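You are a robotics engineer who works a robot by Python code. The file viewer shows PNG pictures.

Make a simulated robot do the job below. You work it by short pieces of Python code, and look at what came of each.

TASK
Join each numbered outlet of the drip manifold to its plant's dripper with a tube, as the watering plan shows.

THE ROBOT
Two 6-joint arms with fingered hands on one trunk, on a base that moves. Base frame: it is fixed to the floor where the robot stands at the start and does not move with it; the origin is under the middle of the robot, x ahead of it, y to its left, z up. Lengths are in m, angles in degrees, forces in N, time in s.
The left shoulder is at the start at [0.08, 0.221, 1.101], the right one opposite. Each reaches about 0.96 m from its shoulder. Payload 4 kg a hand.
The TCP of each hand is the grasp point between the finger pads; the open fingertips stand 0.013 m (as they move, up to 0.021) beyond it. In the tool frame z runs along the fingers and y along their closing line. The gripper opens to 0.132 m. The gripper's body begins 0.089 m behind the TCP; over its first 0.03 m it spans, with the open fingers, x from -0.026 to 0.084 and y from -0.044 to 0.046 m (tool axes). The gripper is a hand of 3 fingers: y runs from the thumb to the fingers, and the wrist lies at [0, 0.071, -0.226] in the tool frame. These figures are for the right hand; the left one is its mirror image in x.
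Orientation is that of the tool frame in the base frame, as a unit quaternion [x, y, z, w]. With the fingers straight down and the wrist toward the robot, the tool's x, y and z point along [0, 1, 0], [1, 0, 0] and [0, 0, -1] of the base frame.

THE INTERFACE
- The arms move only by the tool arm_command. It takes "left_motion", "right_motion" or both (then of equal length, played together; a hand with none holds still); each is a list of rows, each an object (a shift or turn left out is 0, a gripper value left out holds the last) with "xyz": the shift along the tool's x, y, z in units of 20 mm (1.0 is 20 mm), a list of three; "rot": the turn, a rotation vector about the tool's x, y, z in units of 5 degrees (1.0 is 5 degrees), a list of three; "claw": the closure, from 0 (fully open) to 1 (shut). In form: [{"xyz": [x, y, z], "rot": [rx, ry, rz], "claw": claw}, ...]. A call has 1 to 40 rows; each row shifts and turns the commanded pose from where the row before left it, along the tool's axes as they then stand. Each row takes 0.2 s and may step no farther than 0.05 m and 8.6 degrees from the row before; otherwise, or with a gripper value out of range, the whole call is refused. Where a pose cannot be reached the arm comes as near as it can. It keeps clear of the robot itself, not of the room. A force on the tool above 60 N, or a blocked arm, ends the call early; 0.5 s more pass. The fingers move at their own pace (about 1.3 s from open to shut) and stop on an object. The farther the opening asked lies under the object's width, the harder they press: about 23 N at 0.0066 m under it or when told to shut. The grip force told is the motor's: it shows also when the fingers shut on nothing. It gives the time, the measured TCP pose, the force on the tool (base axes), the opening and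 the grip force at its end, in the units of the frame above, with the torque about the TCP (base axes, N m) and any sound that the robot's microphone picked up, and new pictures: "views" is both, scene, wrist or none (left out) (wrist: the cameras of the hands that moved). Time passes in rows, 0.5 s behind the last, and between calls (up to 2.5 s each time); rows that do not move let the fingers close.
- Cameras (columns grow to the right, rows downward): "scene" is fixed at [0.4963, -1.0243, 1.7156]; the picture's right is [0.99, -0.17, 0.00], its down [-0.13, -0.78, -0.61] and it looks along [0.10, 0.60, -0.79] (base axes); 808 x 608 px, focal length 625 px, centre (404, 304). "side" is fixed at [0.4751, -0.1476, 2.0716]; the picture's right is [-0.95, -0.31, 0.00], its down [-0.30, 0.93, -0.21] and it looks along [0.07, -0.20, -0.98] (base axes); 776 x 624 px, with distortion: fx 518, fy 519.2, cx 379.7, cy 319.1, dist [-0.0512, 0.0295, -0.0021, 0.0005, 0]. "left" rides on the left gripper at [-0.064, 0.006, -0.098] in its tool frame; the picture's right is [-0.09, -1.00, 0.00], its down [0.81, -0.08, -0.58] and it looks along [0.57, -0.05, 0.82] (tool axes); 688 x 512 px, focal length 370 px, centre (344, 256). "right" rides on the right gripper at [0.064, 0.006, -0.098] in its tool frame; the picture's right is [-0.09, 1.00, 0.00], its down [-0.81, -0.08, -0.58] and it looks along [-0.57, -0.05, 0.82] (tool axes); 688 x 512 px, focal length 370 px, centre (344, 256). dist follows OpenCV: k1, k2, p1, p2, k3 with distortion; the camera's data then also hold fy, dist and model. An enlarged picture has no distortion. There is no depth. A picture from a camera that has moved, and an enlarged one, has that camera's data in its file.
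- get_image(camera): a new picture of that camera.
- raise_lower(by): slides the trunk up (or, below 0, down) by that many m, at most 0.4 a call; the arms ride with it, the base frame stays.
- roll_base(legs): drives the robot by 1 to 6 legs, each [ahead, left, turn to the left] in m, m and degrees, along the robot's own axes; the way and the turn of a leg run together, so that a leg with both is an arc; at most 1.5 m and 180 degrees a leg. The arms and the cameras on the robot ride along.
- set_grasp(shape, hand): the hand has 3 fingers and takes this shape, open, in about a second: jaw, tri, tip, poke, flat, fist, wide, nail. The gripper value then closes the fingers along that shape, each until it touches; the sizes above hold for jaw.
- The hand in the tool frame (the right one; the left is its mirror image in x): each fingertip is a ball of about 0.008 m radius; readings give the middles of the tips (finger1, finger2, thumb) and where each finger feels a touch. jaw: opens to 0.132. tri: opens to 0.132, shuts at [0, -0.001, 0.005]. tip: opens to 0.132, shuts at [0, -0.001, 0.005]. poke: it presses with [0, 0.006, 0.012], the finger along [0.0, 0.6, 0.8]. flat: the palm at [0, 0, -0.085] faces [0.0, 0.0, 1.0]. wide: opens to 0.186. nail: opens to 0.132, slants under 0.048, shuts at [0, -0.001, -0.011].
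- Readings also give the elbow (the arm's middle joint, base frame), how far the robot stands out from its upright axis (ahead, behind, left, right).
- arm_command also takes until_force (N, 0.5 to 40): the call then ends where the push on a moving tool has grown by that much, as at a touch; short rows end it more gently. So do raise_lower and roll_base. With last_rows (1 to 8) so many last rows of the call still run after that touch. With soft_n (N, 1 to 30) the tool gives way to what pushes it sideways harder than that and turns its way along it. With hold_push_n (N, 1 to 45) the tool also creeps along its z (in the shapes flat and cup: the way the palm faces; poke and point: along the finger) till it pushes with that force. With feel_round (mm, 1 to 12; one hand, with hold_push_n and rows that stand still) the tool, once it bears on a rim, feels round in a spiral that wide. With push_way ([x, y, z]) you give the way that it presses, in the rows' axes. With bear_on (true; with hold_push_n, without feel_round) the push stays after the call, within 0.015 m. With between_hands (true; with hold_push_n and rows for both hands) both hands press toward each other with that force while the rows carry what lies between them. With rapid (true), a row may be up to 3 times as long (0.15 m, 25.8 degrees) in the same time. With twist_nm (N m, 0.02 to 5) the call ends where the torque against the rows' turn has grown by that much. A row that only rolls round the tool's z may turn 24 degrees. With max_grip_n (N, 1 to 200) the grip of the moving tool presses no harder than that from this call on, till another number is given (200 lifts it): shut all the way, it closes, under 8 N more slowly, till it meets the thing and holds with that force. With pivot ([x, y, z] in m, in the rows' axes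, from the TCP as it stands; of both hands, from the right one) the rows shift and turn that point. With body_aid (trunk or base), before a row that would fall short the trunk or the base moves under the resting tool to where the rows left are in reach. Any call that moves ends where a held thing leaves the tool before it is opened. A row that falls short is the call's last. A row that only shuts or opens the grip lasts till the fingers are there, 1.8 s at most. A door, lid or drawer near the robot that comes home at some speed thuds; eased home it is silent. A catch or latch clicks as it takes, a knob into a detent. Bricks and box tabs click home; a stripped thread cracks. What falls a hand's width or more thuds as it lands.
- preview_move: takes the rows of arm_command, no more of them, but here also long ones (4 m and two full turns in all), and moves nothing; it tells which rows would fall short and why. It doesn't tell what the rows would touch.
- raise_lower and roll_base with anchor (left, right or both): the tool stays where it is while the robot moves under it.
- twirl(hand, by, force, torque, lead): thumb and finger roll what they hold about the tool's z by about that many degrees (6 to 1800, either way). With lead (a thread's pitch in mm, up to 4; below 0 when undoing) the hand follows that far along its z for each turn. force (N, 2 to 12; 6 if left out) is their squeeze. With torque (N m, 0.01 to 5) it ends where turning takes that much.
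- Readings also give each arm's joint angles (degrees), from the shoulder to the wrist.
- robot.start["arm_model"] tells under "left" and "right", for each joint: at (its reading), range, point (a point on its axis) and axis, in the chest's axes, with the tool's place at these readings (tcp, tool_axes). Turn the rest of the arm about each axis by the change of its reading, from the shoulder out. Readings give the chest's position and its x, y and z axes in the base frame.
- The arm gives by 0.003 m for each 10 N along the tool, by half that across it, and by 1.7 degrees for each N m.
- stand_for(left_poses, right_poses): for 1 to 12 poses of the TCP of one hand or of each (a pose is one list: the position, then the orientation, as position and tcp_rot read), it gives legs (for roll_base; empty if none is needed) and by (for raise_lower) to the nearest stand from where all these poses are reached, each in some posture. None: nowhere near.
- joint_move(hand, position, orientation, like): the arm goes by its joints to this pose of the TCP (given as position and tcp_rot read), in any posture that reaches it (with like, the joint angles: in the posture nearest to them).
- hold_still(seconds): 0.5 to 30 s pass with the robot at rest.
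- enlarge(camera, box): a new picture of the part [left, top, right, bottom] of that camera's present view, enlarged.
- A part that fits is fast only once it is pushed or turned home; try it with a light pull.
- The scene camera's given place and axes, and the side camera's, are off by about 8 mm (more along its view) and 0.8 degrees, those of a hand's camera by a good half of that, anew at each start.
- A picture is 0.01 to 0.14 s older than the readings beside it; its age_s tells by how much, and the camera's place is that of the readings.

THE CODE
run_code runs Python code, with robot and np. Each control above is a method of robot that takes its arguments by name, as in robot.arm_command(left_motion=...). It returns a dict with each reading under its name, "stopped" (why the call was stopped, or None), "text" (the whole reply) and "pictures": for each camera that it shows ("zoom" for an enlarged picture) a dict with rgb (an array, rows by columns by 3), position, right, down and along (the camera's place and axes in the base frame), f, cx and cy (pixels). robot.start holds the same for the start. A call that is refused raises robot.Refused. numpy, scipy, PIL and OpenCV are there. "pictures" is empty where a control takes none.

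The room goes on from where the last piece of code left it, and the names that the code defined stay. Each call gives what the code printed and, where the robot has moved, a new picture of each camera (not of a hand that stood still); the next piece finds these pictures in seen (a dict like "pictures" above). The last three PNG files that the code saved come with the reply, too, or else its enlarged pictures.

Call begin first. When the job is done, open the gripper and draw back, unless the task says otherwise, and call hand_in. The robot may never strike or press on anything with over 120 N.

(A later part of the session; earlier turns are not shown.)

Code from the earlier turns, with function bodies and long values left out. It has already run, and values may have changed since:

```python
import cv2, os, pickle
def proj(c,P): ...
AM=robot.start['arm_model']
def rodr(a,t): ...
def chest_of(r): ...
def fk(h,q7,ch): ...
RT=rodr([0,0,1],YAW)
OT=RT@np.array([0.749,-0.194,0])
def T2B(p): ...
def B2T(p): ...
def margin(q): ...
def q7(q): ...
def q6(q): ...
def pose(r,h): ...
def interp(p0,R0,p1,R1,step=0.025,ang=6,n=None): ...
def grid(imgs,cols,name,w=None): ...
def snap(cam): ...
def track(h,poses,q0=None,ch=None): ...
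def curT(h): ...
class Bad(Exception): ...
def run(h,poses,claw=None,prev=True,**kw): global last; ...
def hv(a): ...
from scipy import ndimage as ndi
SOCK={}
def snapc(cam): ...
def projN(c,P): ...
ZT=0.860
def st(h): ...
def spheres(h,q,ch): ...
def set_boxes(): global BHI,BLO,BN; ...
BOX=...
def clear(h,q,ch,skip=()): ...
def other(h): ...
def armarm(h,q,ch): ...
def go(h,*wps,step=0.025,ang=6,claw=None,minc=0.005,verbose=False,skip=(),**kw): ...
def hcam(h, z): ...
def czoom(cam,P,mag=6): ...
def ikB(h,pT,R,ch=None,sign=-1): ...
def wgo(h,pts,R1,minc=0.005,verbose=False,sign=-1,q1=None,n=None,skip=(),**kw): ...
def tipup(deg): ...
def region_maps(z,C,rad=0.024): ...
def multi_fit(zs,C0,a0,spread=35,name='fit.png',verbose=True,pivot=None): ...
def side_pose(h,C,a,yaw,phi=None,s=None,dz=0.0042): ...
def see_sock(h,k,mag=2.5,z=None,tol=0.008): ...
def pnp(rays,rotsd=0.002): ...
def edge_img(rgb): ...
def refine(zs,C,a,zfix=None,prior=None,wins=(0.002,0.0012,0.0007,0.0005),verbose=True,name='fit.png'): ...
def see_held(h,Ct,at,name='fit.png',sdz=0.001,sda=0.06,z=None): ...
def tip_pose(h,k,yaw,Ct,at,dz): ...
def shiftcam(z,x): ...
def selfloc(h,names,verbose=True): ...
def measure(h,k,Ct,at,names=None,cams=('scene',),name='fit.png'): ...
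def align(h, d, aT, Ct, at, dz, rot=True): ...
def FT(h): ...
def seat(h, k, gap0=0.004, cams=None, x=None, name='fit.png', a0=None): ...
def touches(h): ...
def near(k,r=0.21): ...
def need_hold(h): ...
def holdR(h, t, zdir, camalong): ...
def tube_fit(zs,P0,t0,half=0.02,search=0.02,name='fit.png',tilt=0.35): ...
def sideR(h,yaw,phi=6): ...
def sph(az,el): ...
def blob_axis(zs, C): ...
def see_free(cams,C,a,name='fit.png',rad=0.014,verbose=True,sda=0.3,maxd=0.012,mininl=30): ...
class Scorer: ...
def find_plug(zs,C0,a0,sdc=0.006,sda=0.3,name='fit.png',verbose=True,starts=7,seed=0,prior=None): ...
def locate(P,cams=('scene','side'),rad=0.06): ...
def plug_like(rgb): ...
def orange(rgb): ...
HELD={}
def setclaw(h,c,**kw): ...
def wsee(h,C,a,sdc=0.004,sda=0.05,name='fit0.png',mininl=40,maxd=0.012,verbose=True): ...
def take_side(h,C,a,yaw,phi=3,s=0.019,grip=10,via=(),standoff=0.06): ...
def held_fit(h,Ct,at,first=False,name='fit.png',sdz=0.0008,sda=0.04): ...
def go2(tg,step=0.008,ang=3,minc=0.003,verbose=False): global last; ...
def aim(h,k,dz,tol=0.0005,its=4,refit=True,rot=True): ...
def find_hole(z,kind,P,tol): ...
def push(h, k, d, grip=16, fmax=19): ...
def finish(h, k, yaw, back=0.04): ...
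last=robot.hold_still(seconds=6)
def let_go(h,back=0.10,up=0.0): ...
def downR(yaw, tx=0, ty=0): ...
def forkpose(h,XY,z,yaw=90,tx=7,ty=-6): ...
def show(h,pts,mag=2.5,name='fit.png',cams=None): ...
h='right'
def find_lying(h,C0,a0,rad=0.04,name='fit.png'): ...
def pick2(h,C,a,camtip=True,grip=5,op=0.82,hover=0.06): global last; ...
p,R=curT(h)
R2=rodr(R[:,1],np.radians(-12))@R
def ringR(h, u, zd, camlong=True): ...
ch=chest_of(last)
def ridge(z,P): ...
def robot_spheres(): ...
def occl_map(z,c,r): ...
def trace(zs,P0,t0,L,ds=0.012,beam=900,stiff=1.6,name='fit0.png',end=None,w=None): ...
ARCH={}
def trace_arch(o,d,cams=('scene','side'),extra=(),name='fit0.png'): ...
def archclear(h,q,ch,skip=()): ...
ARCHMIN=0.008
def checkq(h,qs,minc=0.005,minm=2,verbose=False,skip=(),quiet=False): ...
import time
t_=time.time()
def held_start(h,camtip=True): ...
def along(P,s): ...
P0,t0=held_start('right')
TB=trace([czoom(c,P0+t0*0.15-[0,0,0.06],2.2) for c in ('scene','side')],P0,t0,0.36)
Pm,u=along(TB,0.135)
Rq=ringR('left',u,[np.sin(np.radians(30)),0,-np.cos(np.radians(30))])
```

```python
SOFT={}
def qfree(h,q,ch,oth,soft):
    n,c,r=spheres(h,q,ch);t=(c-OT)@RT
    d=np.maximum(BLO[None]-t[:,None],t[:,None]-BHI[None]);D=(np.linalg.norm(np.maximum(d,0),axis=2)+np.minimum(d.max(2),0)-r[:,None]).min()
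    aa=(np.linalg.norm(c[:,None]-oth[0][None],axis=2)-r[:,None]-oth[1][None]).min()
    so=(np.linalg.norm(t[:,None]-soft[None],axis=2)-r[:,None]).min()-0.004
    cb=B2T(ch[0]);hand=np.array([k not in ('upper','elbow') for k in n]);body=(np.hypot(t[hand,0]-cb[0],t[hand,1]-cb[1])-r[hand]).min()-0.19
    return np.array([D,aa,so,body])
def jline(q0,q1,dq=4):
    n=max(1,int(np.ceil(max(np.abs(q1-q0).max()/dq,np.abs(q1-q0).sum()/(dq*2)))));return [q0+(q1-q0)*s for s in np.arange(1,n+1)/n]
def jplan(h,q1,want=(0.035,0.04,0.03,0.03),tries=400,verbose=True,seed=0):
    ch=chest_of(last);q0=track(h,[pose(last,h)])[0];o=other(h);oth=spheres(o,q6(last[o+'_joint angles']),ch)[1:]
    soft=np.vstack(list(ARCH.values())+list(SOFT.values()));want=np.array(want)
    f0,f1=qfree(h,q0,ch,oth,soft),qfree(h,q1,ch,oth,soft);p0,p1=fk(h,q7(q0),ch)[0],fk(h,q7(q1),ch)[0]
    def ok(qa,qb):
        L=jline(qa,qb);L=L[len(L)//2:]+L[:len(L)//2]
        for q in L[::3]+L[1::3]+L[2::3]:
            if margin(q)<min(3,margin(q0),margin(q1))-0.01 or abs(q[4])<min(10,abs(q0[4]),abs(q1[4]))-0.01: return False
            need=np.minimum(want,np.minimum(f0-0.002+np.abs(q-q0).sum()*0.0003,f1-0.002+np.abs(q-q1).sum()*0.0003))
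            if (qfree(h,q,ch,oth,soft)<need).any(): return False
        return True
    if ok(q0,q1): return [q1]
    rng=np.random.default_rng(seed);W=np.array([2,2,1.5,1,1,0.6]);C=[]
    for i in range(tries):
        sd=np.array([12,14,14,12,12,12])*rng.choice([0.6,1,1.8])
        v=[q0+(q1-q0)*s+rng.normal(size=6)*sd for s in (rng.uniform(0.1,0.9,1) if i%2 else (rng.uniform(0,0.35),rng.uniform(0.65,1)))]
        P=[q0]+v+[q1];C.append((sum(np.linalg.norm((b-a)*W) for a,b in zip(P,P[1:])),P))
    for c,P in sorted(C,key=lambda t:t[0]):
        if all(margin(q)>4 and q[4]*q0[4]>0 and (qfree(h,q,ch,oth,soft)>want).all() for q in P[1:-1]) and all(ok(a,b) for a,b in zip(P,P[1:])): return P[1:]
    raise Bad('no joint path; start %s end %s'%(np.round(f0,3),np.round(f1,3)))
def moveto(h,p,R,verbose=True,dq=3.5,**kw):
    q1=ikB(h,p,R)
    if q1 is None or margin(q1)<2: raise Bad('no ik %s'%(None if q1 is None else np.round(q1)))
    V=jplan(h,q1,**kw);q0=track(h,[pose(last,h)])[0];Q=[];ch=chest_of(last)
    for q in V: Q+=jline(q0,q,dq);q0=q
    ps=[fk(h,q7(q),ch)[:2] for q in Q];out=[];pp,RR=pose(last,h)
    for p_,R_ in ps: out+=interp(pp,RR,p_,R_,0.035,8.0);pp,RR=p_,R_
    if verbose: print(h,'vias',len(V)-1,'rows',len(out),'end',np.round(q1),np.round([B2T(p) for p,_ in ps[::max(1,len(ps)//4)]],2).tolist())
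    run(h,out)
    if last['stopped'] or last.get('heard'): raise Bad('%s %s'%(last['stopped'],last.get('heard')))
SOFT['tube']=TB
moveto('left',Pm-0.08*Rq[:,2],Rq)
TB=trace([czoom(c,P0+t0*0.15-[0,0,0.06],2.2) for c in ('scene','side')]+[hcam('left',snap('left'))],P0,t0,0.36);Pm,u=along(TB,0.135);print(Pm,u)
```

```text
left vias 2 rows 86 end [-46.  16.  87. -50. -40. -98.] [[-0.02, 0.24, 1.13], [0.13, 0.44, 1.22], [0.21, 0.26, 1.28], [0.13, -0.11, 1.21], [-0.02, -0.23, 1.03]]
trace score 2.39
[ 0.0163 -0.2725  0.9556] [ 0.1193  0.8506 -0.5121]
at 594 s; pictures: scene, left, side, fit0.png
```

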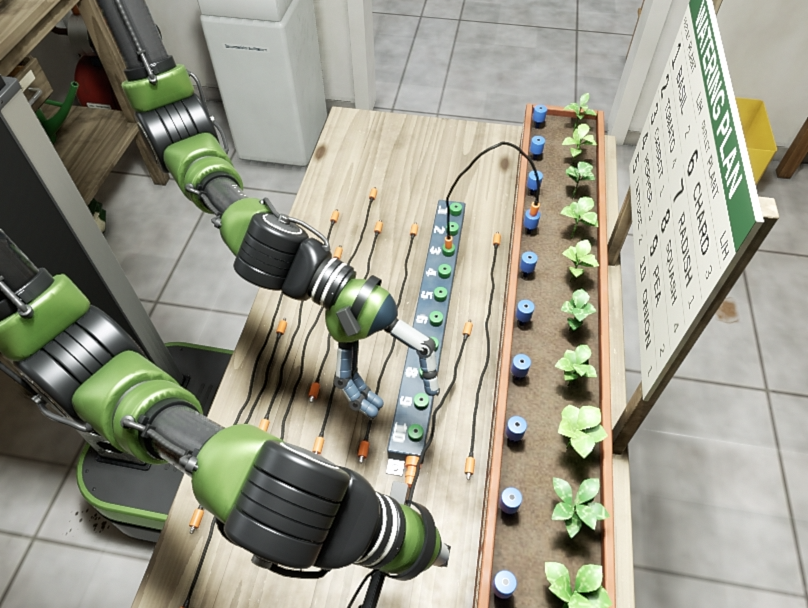

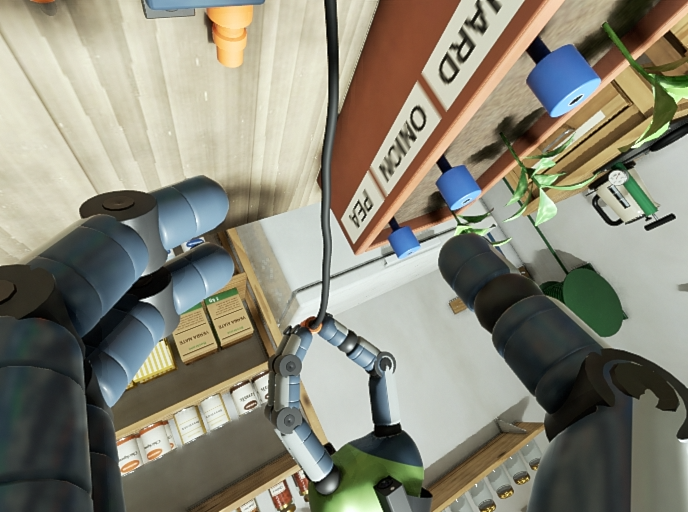

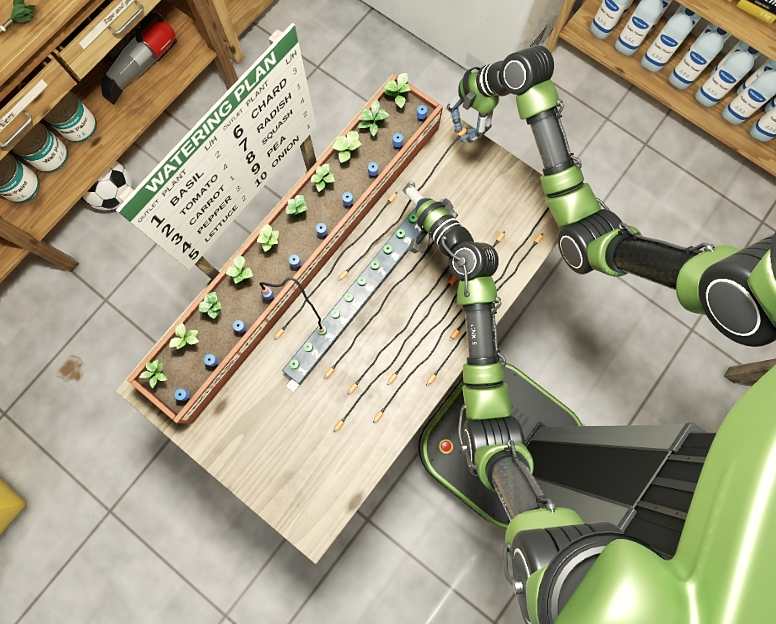

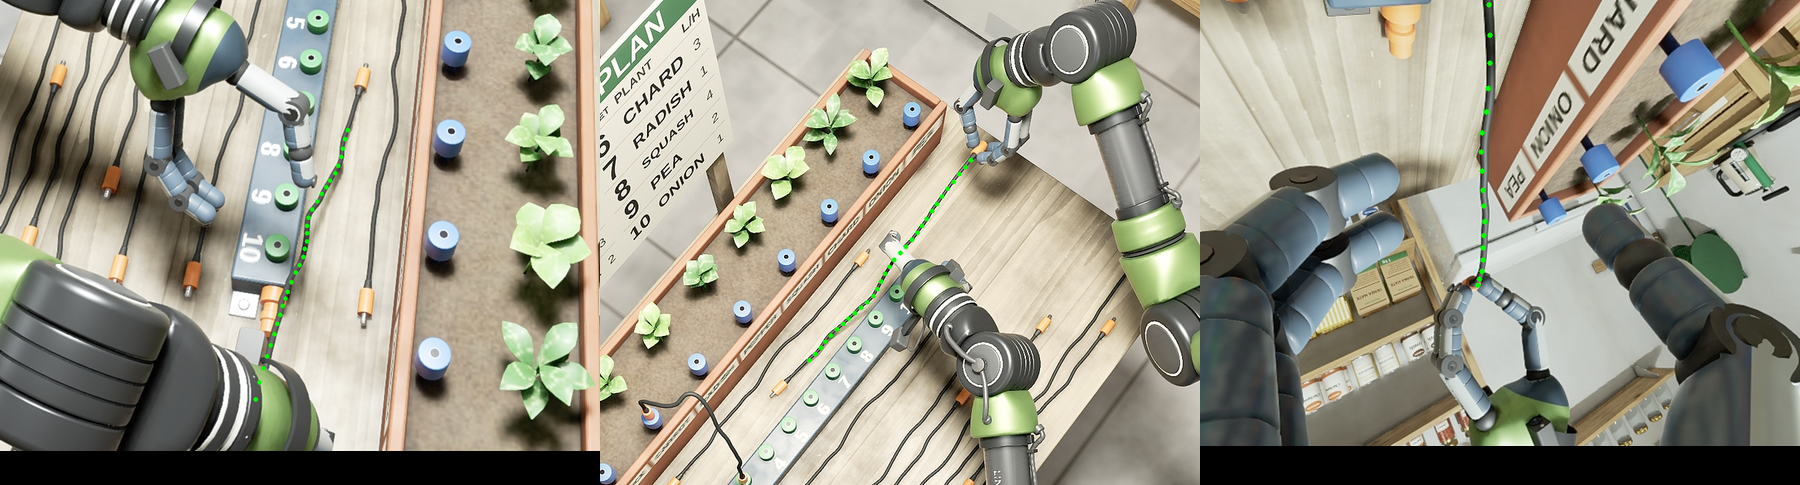

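```python
BOX['board']=([0.24,-0.30,0.5],[0.34,0.30,1.5]);set_boxes()
Rq=curT('left')[1]
go('left',(Pm-0.03*Rq[:,2],Rq),(Pm+0.026*Rq[:,2],Rq),step=0.012,verbose=True)
im0=snap('left')['rgb']
setclaw('left',1.0,n=2,max_grip_n=8);st('left');st('right')
grid([im0,snap('left')['rgb']],2,'fit.png',w=688)
```

```text
left margin 49 clear (0.0117, 'f0', 'inlet') arms (0.1, 'wrist', 'elbow') arch (0.231, 'cam', 'O3') dq 5 end [-46.  31.  51. -80. -30. -62.]
left p [ 0.0316 -0.2864  0.9388] F [ 0.7  0.1 -0.5] gap 0.0002 grip 7.8 tips [[-12.3, 2.3, 5.1], [12.1, 4.1, 4.1], [0.2, -4.2, 2.7]] {'right_touch': [[0.0104, 0.0054, 0.0059], [-0.0117, 0.0055, 0.007], [0.0003, -0.0073, 0.006]]}
right p [ 0.0091 -0.4134  1.0238] F [-1.   0.4 -0.1] gap 0.0089 grip 5.5 tips [[12.1, 10.9, 5.4], [-11.9, 12.2, 4.6], [0.2, -13.0, 4.1]] {'right_touch': [[0.0104, 0.0054, 0.0059], [-0.0117, 0.0055, 0.007], [0.0003, -0.0073, 0.006]]}
at 601 s; pictures: scene, left, side, fit.png
```

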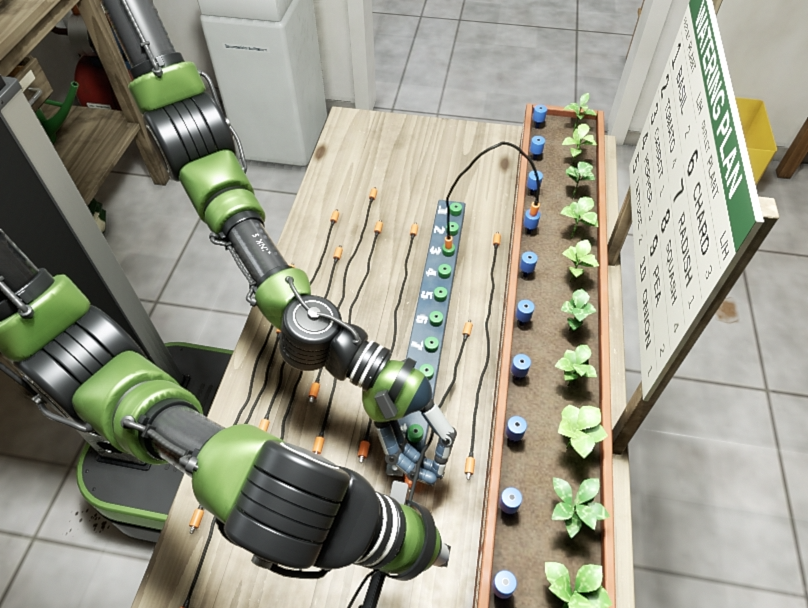

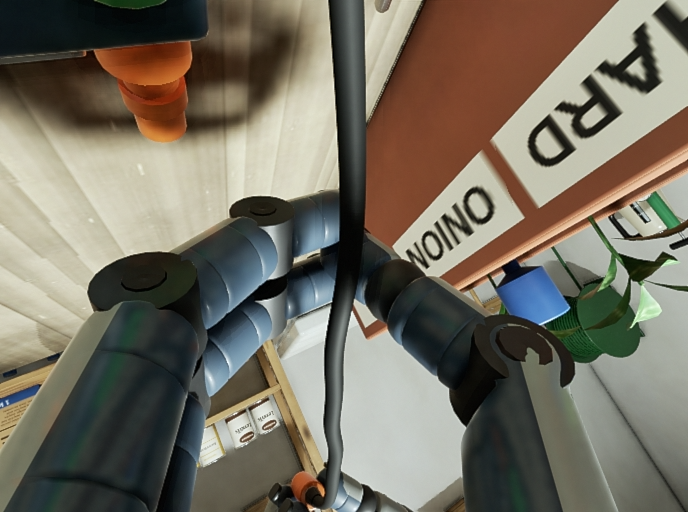

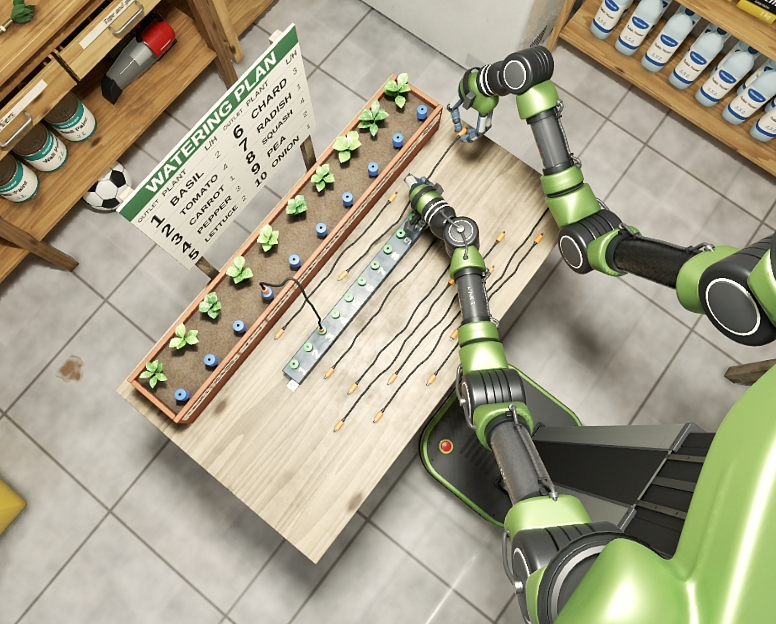

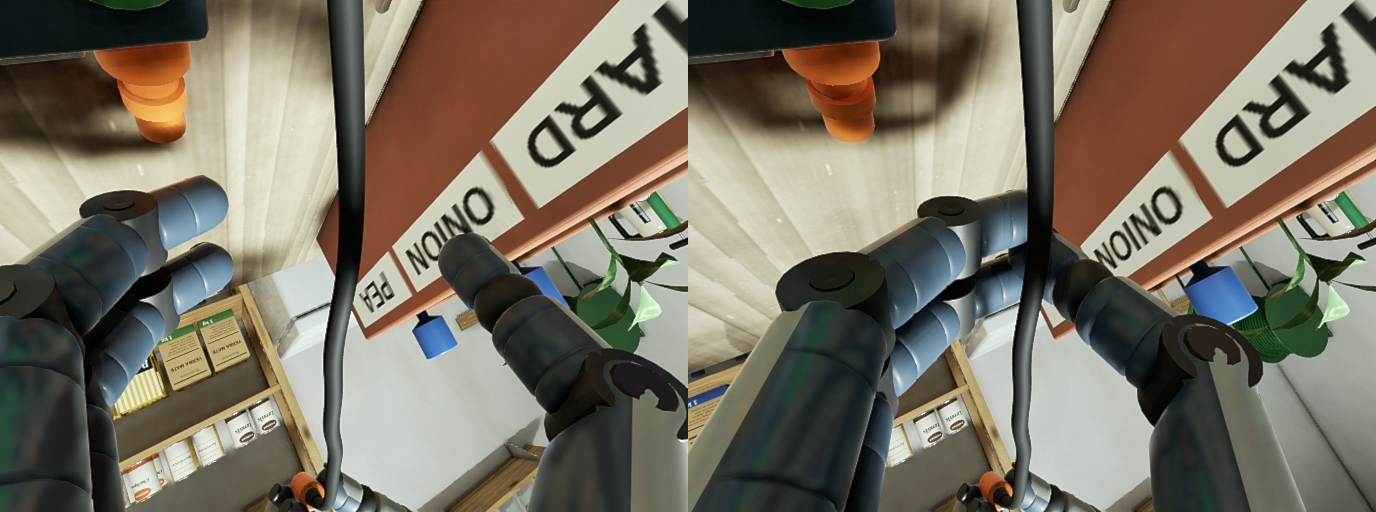

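```python
def Qori(az,lean=30,slope=0,h='left'):
    # az: heading of the long leg (deg); lean: fingers tilt from straight down, away from the wrist side
    u=hv(az)*np.cos(np.radians(slope))+np.array([0,0,-np.sin(np.radians(slope))]);s=hv(az-90) if h=='left' else hv(az+90)
    return ringR(h,u,s*np.sin(np.radians(lean))+np.array([0,0,-np.cos(np.radians(lean))]))
Rq=Qori(84,20,15)
go('left',(np.array([0.02,-0.275,1.035]),Rq),step=0.008,ang=2,verbose=True);st('right')
setclaw('right',0.6,n=3,max_grip_n=200)
p,R=curT('right');go('right',(p+[-0.01,-0.05,0.05],R),(p+[-0.04,-0.10,0.08],R),step=0.015,verbose=True);print(last.get('heard'))
grid([snap('left')['rgb']],1,'fit.png',w=688)
```

```text
left margin 50 clear (0.0383, 'f0', 'inlet') arms (0.082, 'wrist', 'fore1') arch (0.266, 'cam', 'O3') dq 7 end [ -45.   37.   67.  -36.  -52. -122.]
right p [ 0.0092 -0.4134  1.0238] F [-0.4  0.2  0.7] gap 0.0071 grip 4.7 tips [[12.3, 12.1, 6.0], [-12.6, 11.6, 5.8], [0.2, -13.0, 4.1]] {'right_touch': [[0.0112, 0.0064, 0.0082], [-0.0105, 0.0063, 0.0072], [-0.0003, -0.0065, 0.0061]]}
right margin 7 clear (0.0746, 't0', 'D10') arms (0.087, 'fore1', 'wrist') arch (0.488, 'elbow', 'O3') dq 1 end [ 37.  34.  91.  30. -94. 160.]
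None
at 609 s; pictures: scene, right, left, side, fit.png
```

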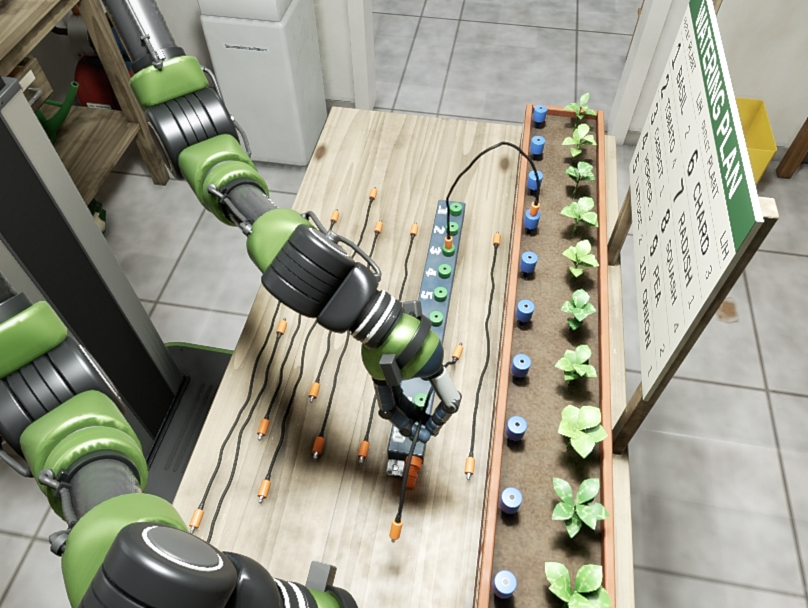

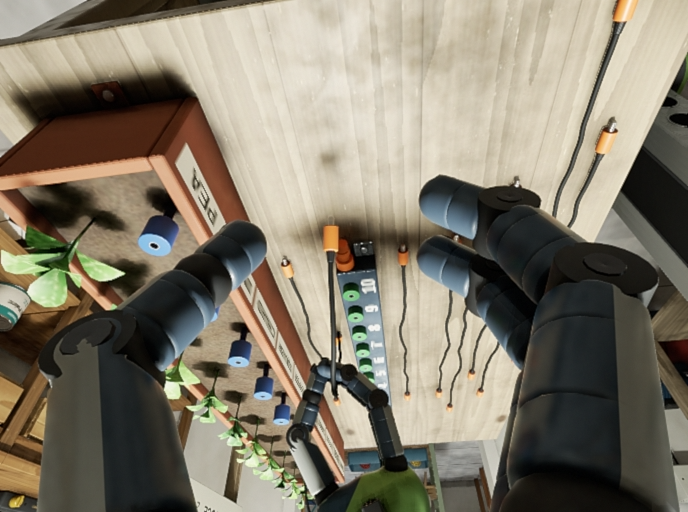

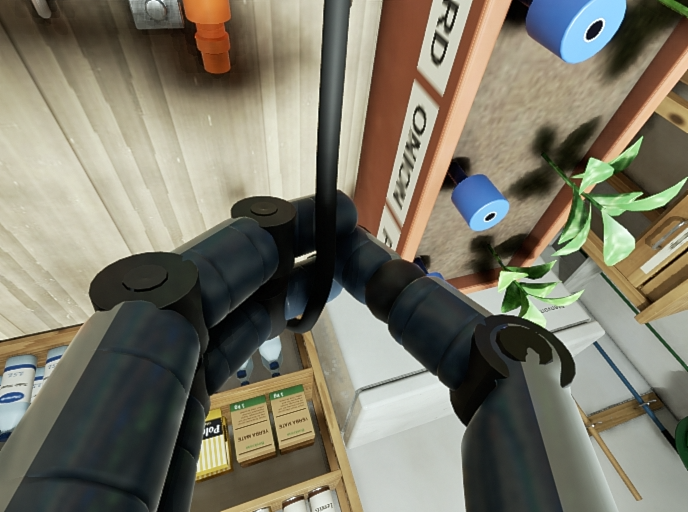

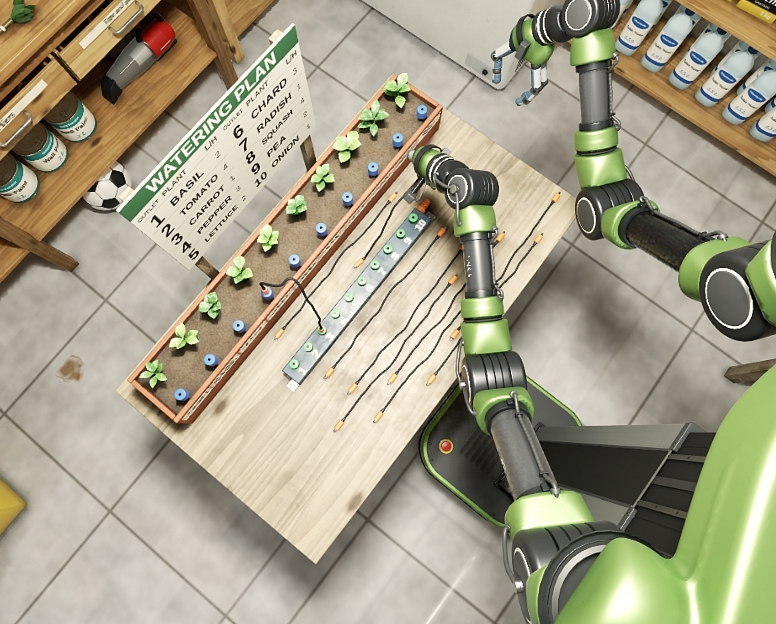

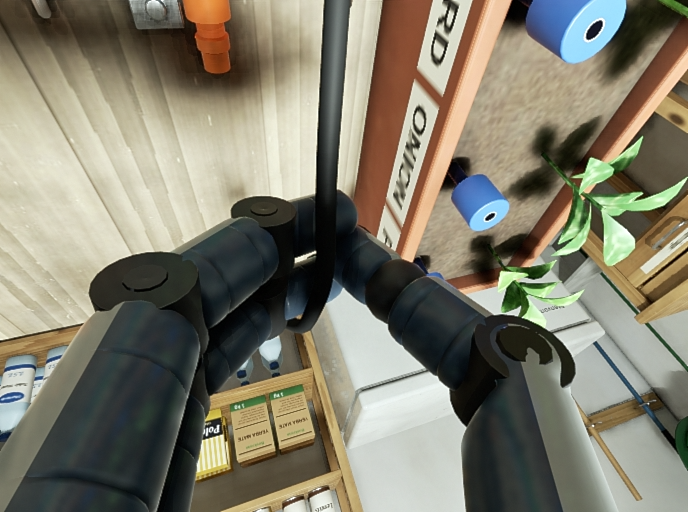

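```python
ch=chest_of(last)
for P in ([-0.15,-0.05,1.30],[-0.08,0.0,1.30],[0.04,0.05,1.27],[0.04,-0.35,1.27],[-0.12,-0.3,1.3],[-0.03,0.0,1.17]):
    for az in (30,0,-20):
        print(P,az,[(lambda q:None if q is None else (int(margin(q)),[int(v) for v in q[2:]]))(ikB('left',P,Qori(az,lean))) for lean in (20,45,70)])
go('left',(np.array([0.01,-0.24,1.16]),Qori(80,30,5)),step=0.008,ang=2,verbose=True)
```

```text
[-0.15, -0.05, 1.3] 30 [(-1, [135, 32, -110, 173]), (2, [144, 43, -80, 166]), (4, [142, 68, -47, 140])]
[-0.15, -0.05, 1.3] 0 [(2, [124, 63, -112, 161]), (19, [127, 80, -90, 152]), (23, [123, 101, -72, 133])]
[-0.15, -0.05, 1.3] -20 [(-3, [114, 79, -118, 152]), (14, [112, 96, -100, 144]), (27, [107, 114, -87, 132])]
[-0.08, 0.0, 1.3] 30 [(4, [126, 41, -107, 167]), (12, [134, 55, -80, 159]), (14, [132, 80, -53, 135])]
[-0.08, 0.0, 1.3] 0 [(2, [113, 68, -112, 152]), (21, [114, 86, -93, 145]), (36, [110, 107, -78, 129])]
[-0.08, 0.0, 1.3] -20 [(-5, [102, 81, -120, 143]), (9, [98, 100, -105, 138]), (20, [92, 118, -94, 128])]
[0.04, 0.05, 1.27] 30 [(17, [104, 46, -97, 152]), (27, [110, 64, -76, 144]), (39, [107, 92, -58, 121])]
[0.04, 0.05, 1.27] 0 [(5, [87, 67, -109, 133]), (18, [85, 88, -96, 127]), (27, [79, 111, -87, 116])]
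[0.04, 0.05, 1.27] -20 [(-5, [73, 74, -120, 120]), (2, [64, 96, -112, 117]), (7, [52, 116, -107, 111])]
[0.04, -0.35, 1.27] 30 [(9, [56, 18, -62, 162]), (17, [77, 30, -43, 154]), (64, [78, 81, -20, 107])]
[0.04, -0.35, 1.27] 0 [(29, [31, 48, -69, 124]), (50, [52, 72, -62, 117]), (48, [50, 106, -57, 91])]
[0.04, -0.35, 1.27] -20 [None, None, None]
[-0.12, -0.3, 1.3] 30 [(-2, [99, 9, -87, 174]), (0, [113, 14, -60, 171]), (15, [115, 30, -25, 156])]
[-0.12, -0.3, 1.3] 0 [(19, [91, 40, -91, 152]), (25, [101, 57, -70, 146]), (46, [100, 86, -51, 122])]
[-0.12, -0.3, 1.3] -20 [(16, [79, 55, -98, 138]), (31, [84, 77, -83, 131]), (43, [82, 103, -71, 115])]
[-0.03, 0.0, 1.17] 30 [(20, [115, 40, -89, 151]), (28, [118, 62, -67, 136]), (35, [111, 98, -53, 105])]
[-0.03, 0.0, 1.17] 0 [(10, [101, 62, -104, 131]), (23, [97, 85, -91, 122]), (29, [87, 110, -85, 107])]
[-0.03, 0.0, 1.17] -20 [(-1, [89, 71, -116, 120]), (6, [80, 93, -108, 115]), (9, [66, 114, -105, 106])]
left margin 31 clear (0.093, 't0', 'planter') arms (0.134, 'wrist', 'elbow') arch (0.259, 'cam', 'O3') dq 1 end [ -47.   35.   88.  -39.  -63. -141.]
at 612 s; pictures: scene, left, side
```

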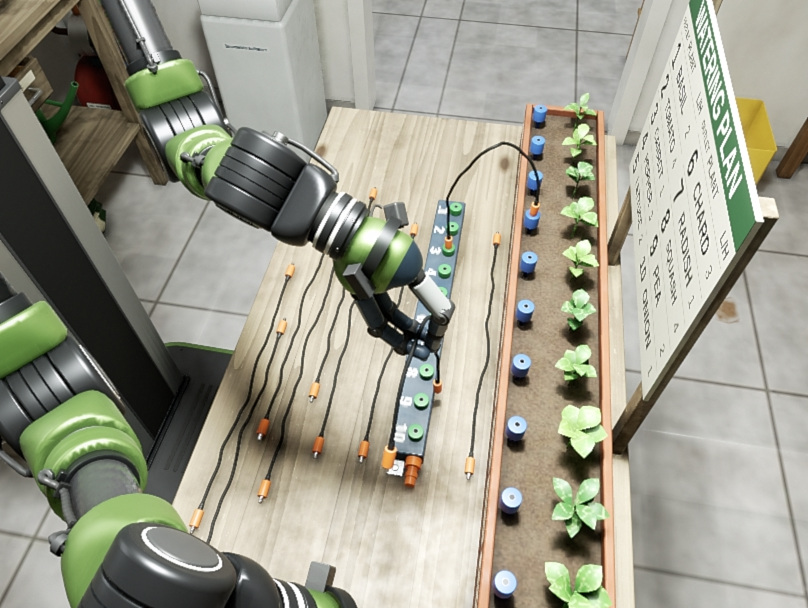

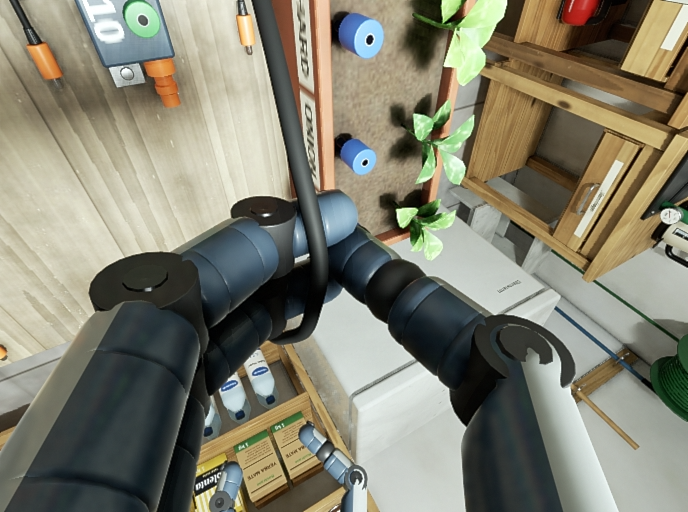

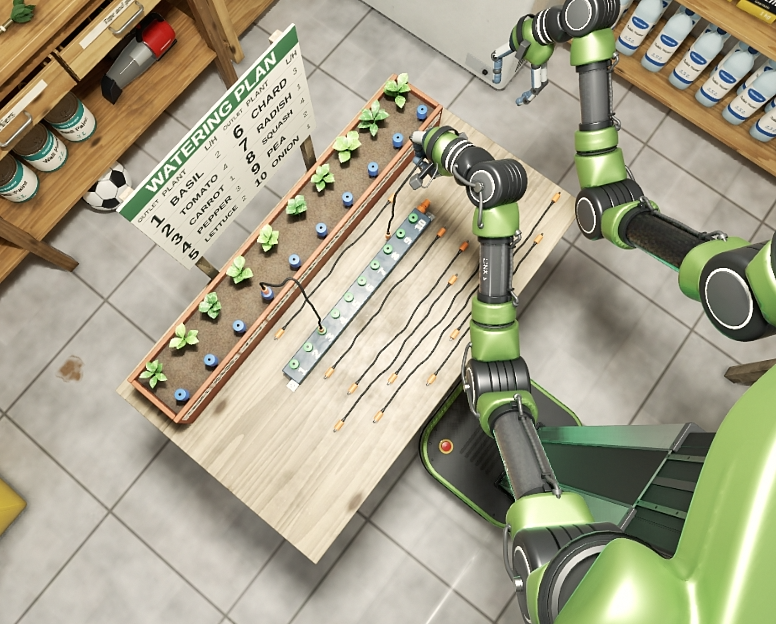

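```python
ch=chest_of(last)
for P in ([-0.02,-0.12,1.33],[0.02,-0.08,1.33],[0.10,-0.02,1.28],[0.10,-0.12,1.28],[0.1,-0.3,1.28],[0.1,-0.48,1.28]):
    for az in (80,95,110):
        print(P,az,[(lambda q:None if q is None else (int(margin(q)),[int(v) for v in q[2:]]))(ikB('left',P,Qori(az,lean))) for lean in (20,45,70)])
```

```text
[-0.02, -0.12, 1.33] 80 [(4, [106, -25, -97, -167]), (8, [119, -36, -71, -163]), (26, [120, -58, -41, -143])]
[-0.02, -0.12, 1.33] 95 [(13, [101, -41, -99, -158]), (18, [111, -56, -76, -153]), (34, [112, -81, -52, -132])]
[-0.02, -0.12, 1.33] 110 [(12, [94, -54, -102, -149]), (28, [101, -73, -83, -143]), (45, [100, -96, -65, -126])]
[0.02, -0.08, 1.33] 80 [(2, [105, -20, -95, -169]), (5, [118, -28, -69, -166]), (23, [120, -48, -36, -148])]
[0.02, -0.08, 1.33] 95 [(11, [100, -35, -96, -160]), (16, [111, -50, -73, -155]), (34, [112, -74, -48, -134])]
[0.02, -0.08, 1.33] 110 [(15, [93, -49, -99, -151]), (26, [101, -67, -79, -145]), (45, [101, -92, -61, -126])]
[0.1, -0.02, 1.28] 80 [(0, [96, -11, -83, -171]), (3, [110, -18, -57, -168]), (25, [110, -41, -23, -146])]
[0.1, -0.02, 1.28] 95 [(11, [93, -27, -85, -160]), (18, [105, -41, -61, -153]), (42, [104, -73, -36, -124])]
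[0.1, -0.02, 1.28] 110 [(23, [86, -41, -89, -148]), (30, [96, -60, -69, -141]), (52, [94, -91, -52, -116])]
[0.1, -0.12, 1.28] 80 [(7, [84, -19, -78, -164]), (13, [99, -31, -55, -158]), (44, [99, -64, -27, -127])]
[0.1, -0.12, 1.28] 95 [(20, [79, -34, -82, -151]), (28, [91, -52, -62, -143]), (55, [91, -86, -43, -114])]
[0.1, -0.12, 1.28] 110 [(27, [70, -47, -87, -138]), (41, [79, -69, -71, -130]), (55, [77, -99, -59, -108])]
[0.1, -0.3, 1.28] 80 [(27, [43, -33, -63, -144]), (37, [65, -53, -50, -134]), (57, [66, -96, -37, -97])]
[0.1, -0.3, 1.28] 95 [(16, [18, -49, -64, -120]), (47, [49, -72, -61, -116]), (46, [48, -106, -56, -90])]
[0.1, -0.3, 1.28] 110 [None, None, None]
[0.1, -0.48, 1.28] 80 [None, None, None]
[0.1, -0.48, 1.28] 95 [None, None, None]
[0.1, -0.48, 1.28] 110 [None, None, None]
at 612 s; pictures: none, as the robot has not moved
```

```python
go('left',(np.array([0.0,-0.20,1.28]),Qori(88,42,0)),(np.array([0.0,-0.13,1.33]),Qori(95,50,0)),step=0.008,ang=2,verbose=True)
def Usoft(h,long=0.27,short=0.15):
    p,R=curT(h);u=R[:,0]*(1 if h=='right' else -1)*[1,1,0];u/=np.linalg.norm(u)
    f=lambda s,L:[p+s*u*0.085*(1-np.exp(-t/0.07))+[0,0,-max(0,t-0.035)] for t in np.linspace(0.02,L+0.02,14)]
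    return np.array(f(1,long)),np.array(f(-1,short))
Lg,Sh=Usoft('left');SOFT['tube']=np.vstack([Lg,Sh]);print(Lg[-1],Sh[-1])
setclaw('right',0.78)
Rs=sideR('right',25,3);moveto('right',np.r_[Lg[-1][:2],1.07]-0.13*hv(25),Rs)
```

```text
left margin 23 clear (0.1768, 't0', 'plants') arms (0.15, 'fore2', 'upper') arch (0.266, 'cam', 'O3') dq 1 end [ -49.   36.  108.  -60.  -70. -149.]
[-0.0069 -0.0477  1.0763] [ 0.0069 -0.2082  1.1963]
right vias 0 rows 49 end [  8. -22. 117.  86. -74.   8.] [[-0.03, -0.5, 1.1], [-0.02, -0.41, 1.02], [-0.02, -0.29, 0.99], [-0.05, -0.18, 1.01], [-0.13, -0.1, 1.07]]
at 631 s; pictures: scene, right, left, side
```

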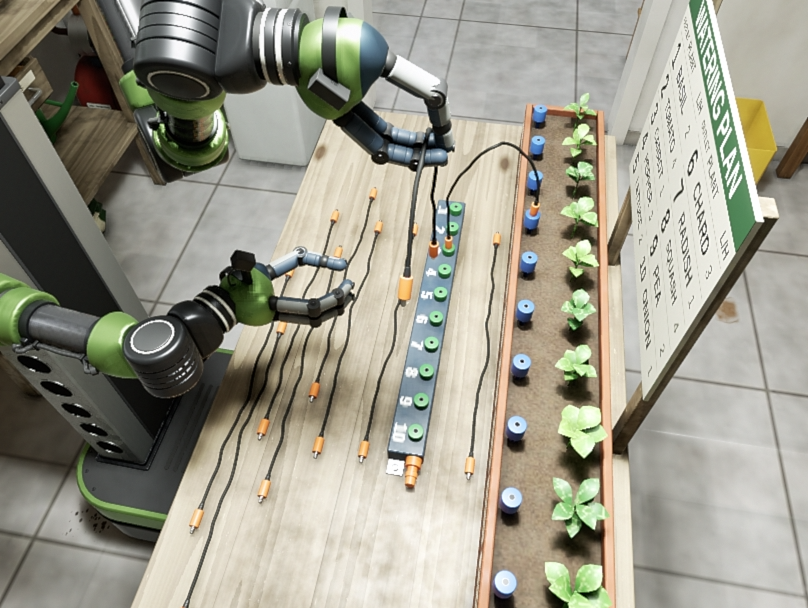

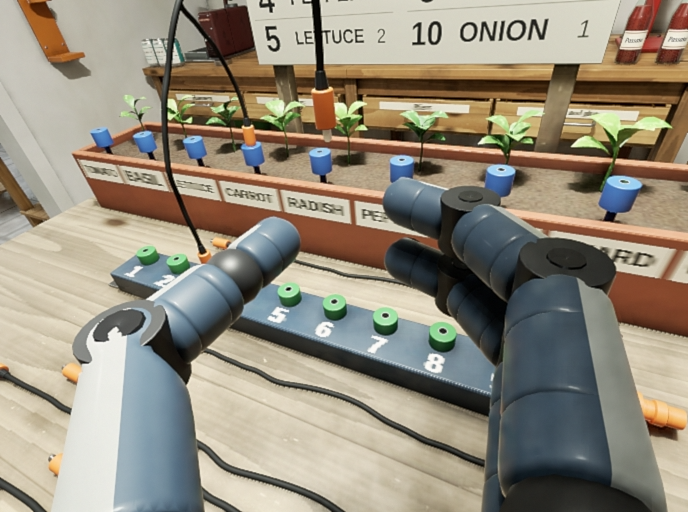

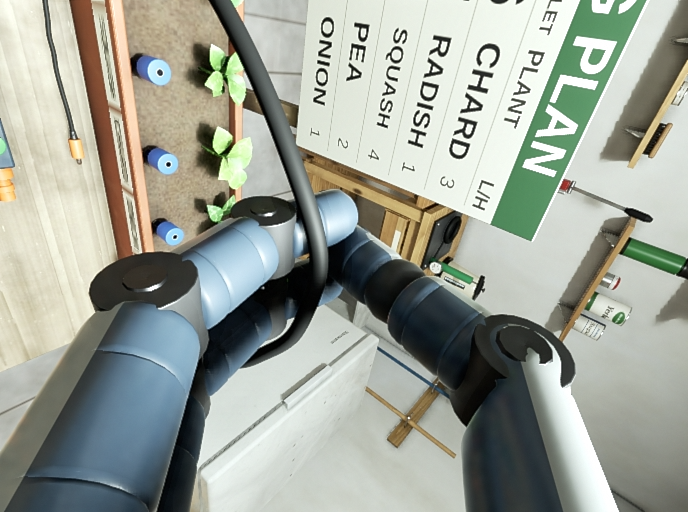

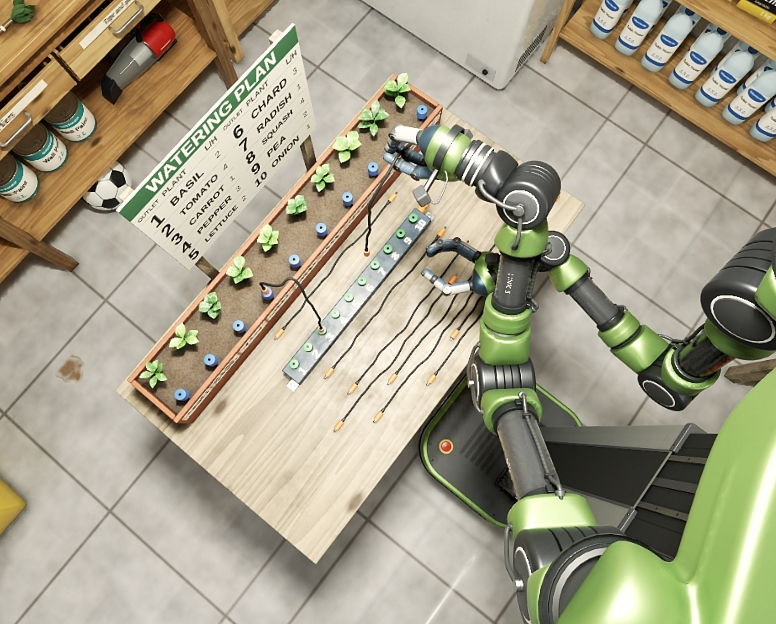

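```python
def see_dang(h,G,a0=(0,0,-1),rad=0.05,cam2='scene'):
    C,e,zs=locate(T2B(G),cams=(h,cam2),rad=rad);print('located',np.round(B2T(C),4),'err',round(e,4))
    if e>0.004: raise Bad('poor triangulation')
    zs=[czoom(h,C,min(5,max(2.5,np.linalg.norm(C-snapc(h)['position'])/0.055))),czoom(cam2,C,6)]
    return find_plug(zs,C,RT@np.array(a0,float),sdc=0.003,sda=0.25,name='fit0.png')
h='right'
C,a=see_dang(h,Lg[-1])
take_side(h,C,a,25)
```

```text
located [-0.0113 -0.0386  1.0788] err 0.0003
plug C [-0.0114 -0.0384  1.0795] a [-0.007 -0.    -1.   ] inl [51, 38] [1.03, 0.48]
right margin 30 clear (0.1526, 'wrist', 'table') arms (0.092, 'cam', 'fore1') arch (0.169, 't0', 'O3') dq 3 end [ -0. -13. 114.  82. -67.  15.]
plug C [-0.0111 -0.0381  1.0809] a [-0.01   0.009 -1.   ] inl [52] [0.71]
offset in tool axes [ 1.4 -0.2 -0.2]
offset in tool axes [ 1.1 -0.3 -0.4]
offset in tool axes [-0.9  0.1 -0.1]
offset in tool axes [-0.4  0.   0. ]
right p [-0.0143 -0.0389  1.0871] F [-0.3  0.1  0.7] gap 0.0051 grip 9.8 tips [[12.2, 11.0, 6.4], [-12.0, 13.8, 5.1], [0.1, -9.2, 4.2]] {'right_touch': [[0.0106, 0.0054, 0.0041], [-0.0106, 0.0095, 0.0043], [0.0002, -0.0037, 0.0037]]}
held C [-8.4  2.1  4.6] a [-0.998 -0.032  0.045] tip [-28.4   1.5   5.5] [37] [0.53]
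at 638 s; pictures: scene, right, side, fit0.png, fit.png
```

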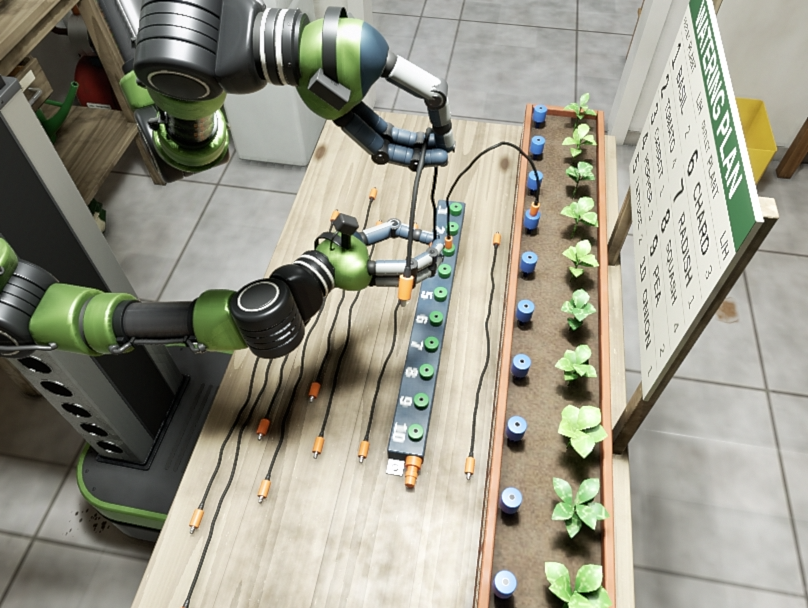

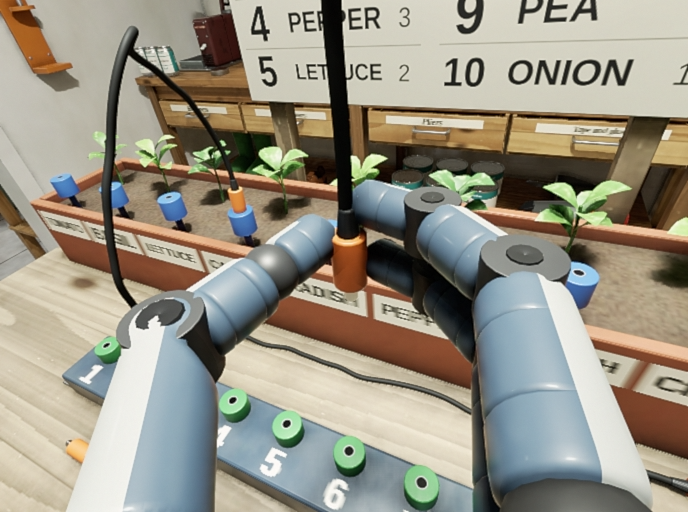

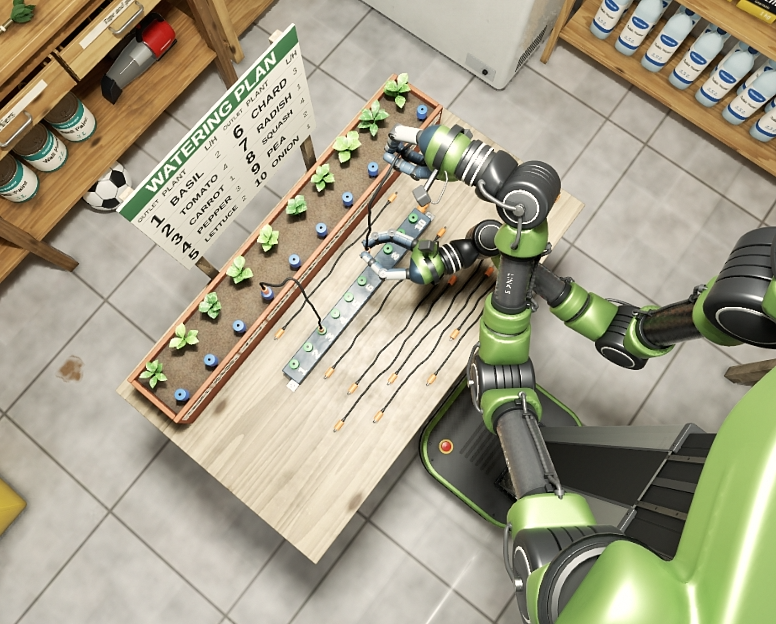

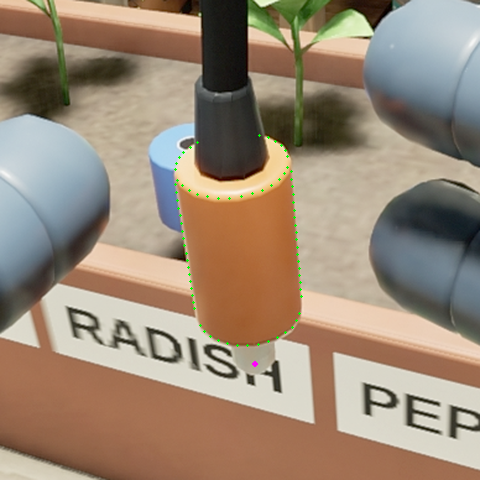

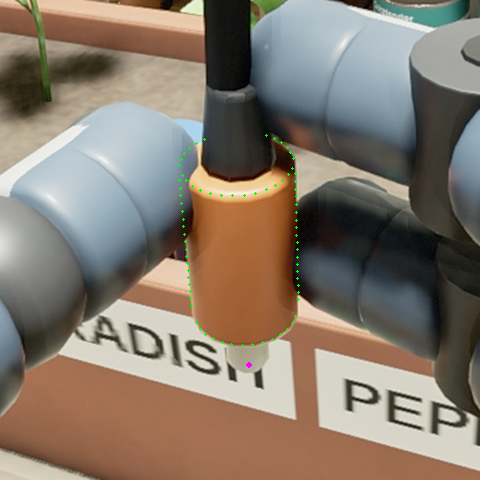

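```python
def carry2(h,k,yaw,dz=0.014,qoff=(0,0,-0.012),Rq=None):
    o=other(h);pt,Rt=tip_pose(h,k,yaw,*HELD[h],dz);p,R=curT(h);pq,Rq0=curT(o);Rq=Rq0 if Rq is None else Rq
    m=np.r_[pt[:2],max(pt[2]+0.015,0.5*(p[2]+pt[2]))]
    go2({h:(m,Rt),o:(pq+m-p+qoff,Rq)},step=0.01,verbose=True)
    go2({h:(pt,Rt),o:(pq+pt-p+qoff,Rq)},step=0.008,verbose=True);need_hold(h)
carry2(h,'D5',25)
d=aim(h,'D5',0.008)
```

```text
right 43 (0.0268, 'f0', 'plants') [-14.  19.  72.  85. -52.   4.]
left 23 (0.085, 't0', 'board') [ -31.   37.   97.  -47.  -54. -148.]
arms 0.116
right 63 (0.0232, 'f0', 'D5') [-14.  19.  67.  89. -52.  -2.]
left 25 (0.0848, 't0', 'board') [ -31.   35.   96.  -49.  -52. -145.]
arms 0.134
held C [-8.6  2.2  4.7] a [-0.998 -0.042  0.042] tip [-28.6   1.4   5.5] [36] [0.63]
selfloc ['D3'] [ 0.3 -0.2 -0.1] [-0. -0. -0.]
tip-hole [ 0.7 -1.2 13.1] tilt [-0.2  0.1]
selfloc ['D3', 'D6'] [-0.2 -0.2 -1.1] [-0.  0. -0.]
tip-hole [1.1 0.  8.9] tilt [-0.2  0.2]
held C [-8.8  2.2  4.7] a [-0.998 -0.039  0.042] tip [-28.7   1.4   5.6] [35] [0.57]
selfloc ['D3', 'D6'] [-0.  -1.6 -0.9] [-0.02  0.   -0.  ]
tip-hole [0.1 0.6 7.4] tilt [ 0.4 -0.1]
selfloc ['D3', 'D6'] [ 0.4 -0.1  0.1] [-0.01 -0.    0.01]
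tip-hole [0.4 0.1 7.5] tilt [-0.4  0.1]
at 646 s; pictures: scene, right, left, side, fit.png
```

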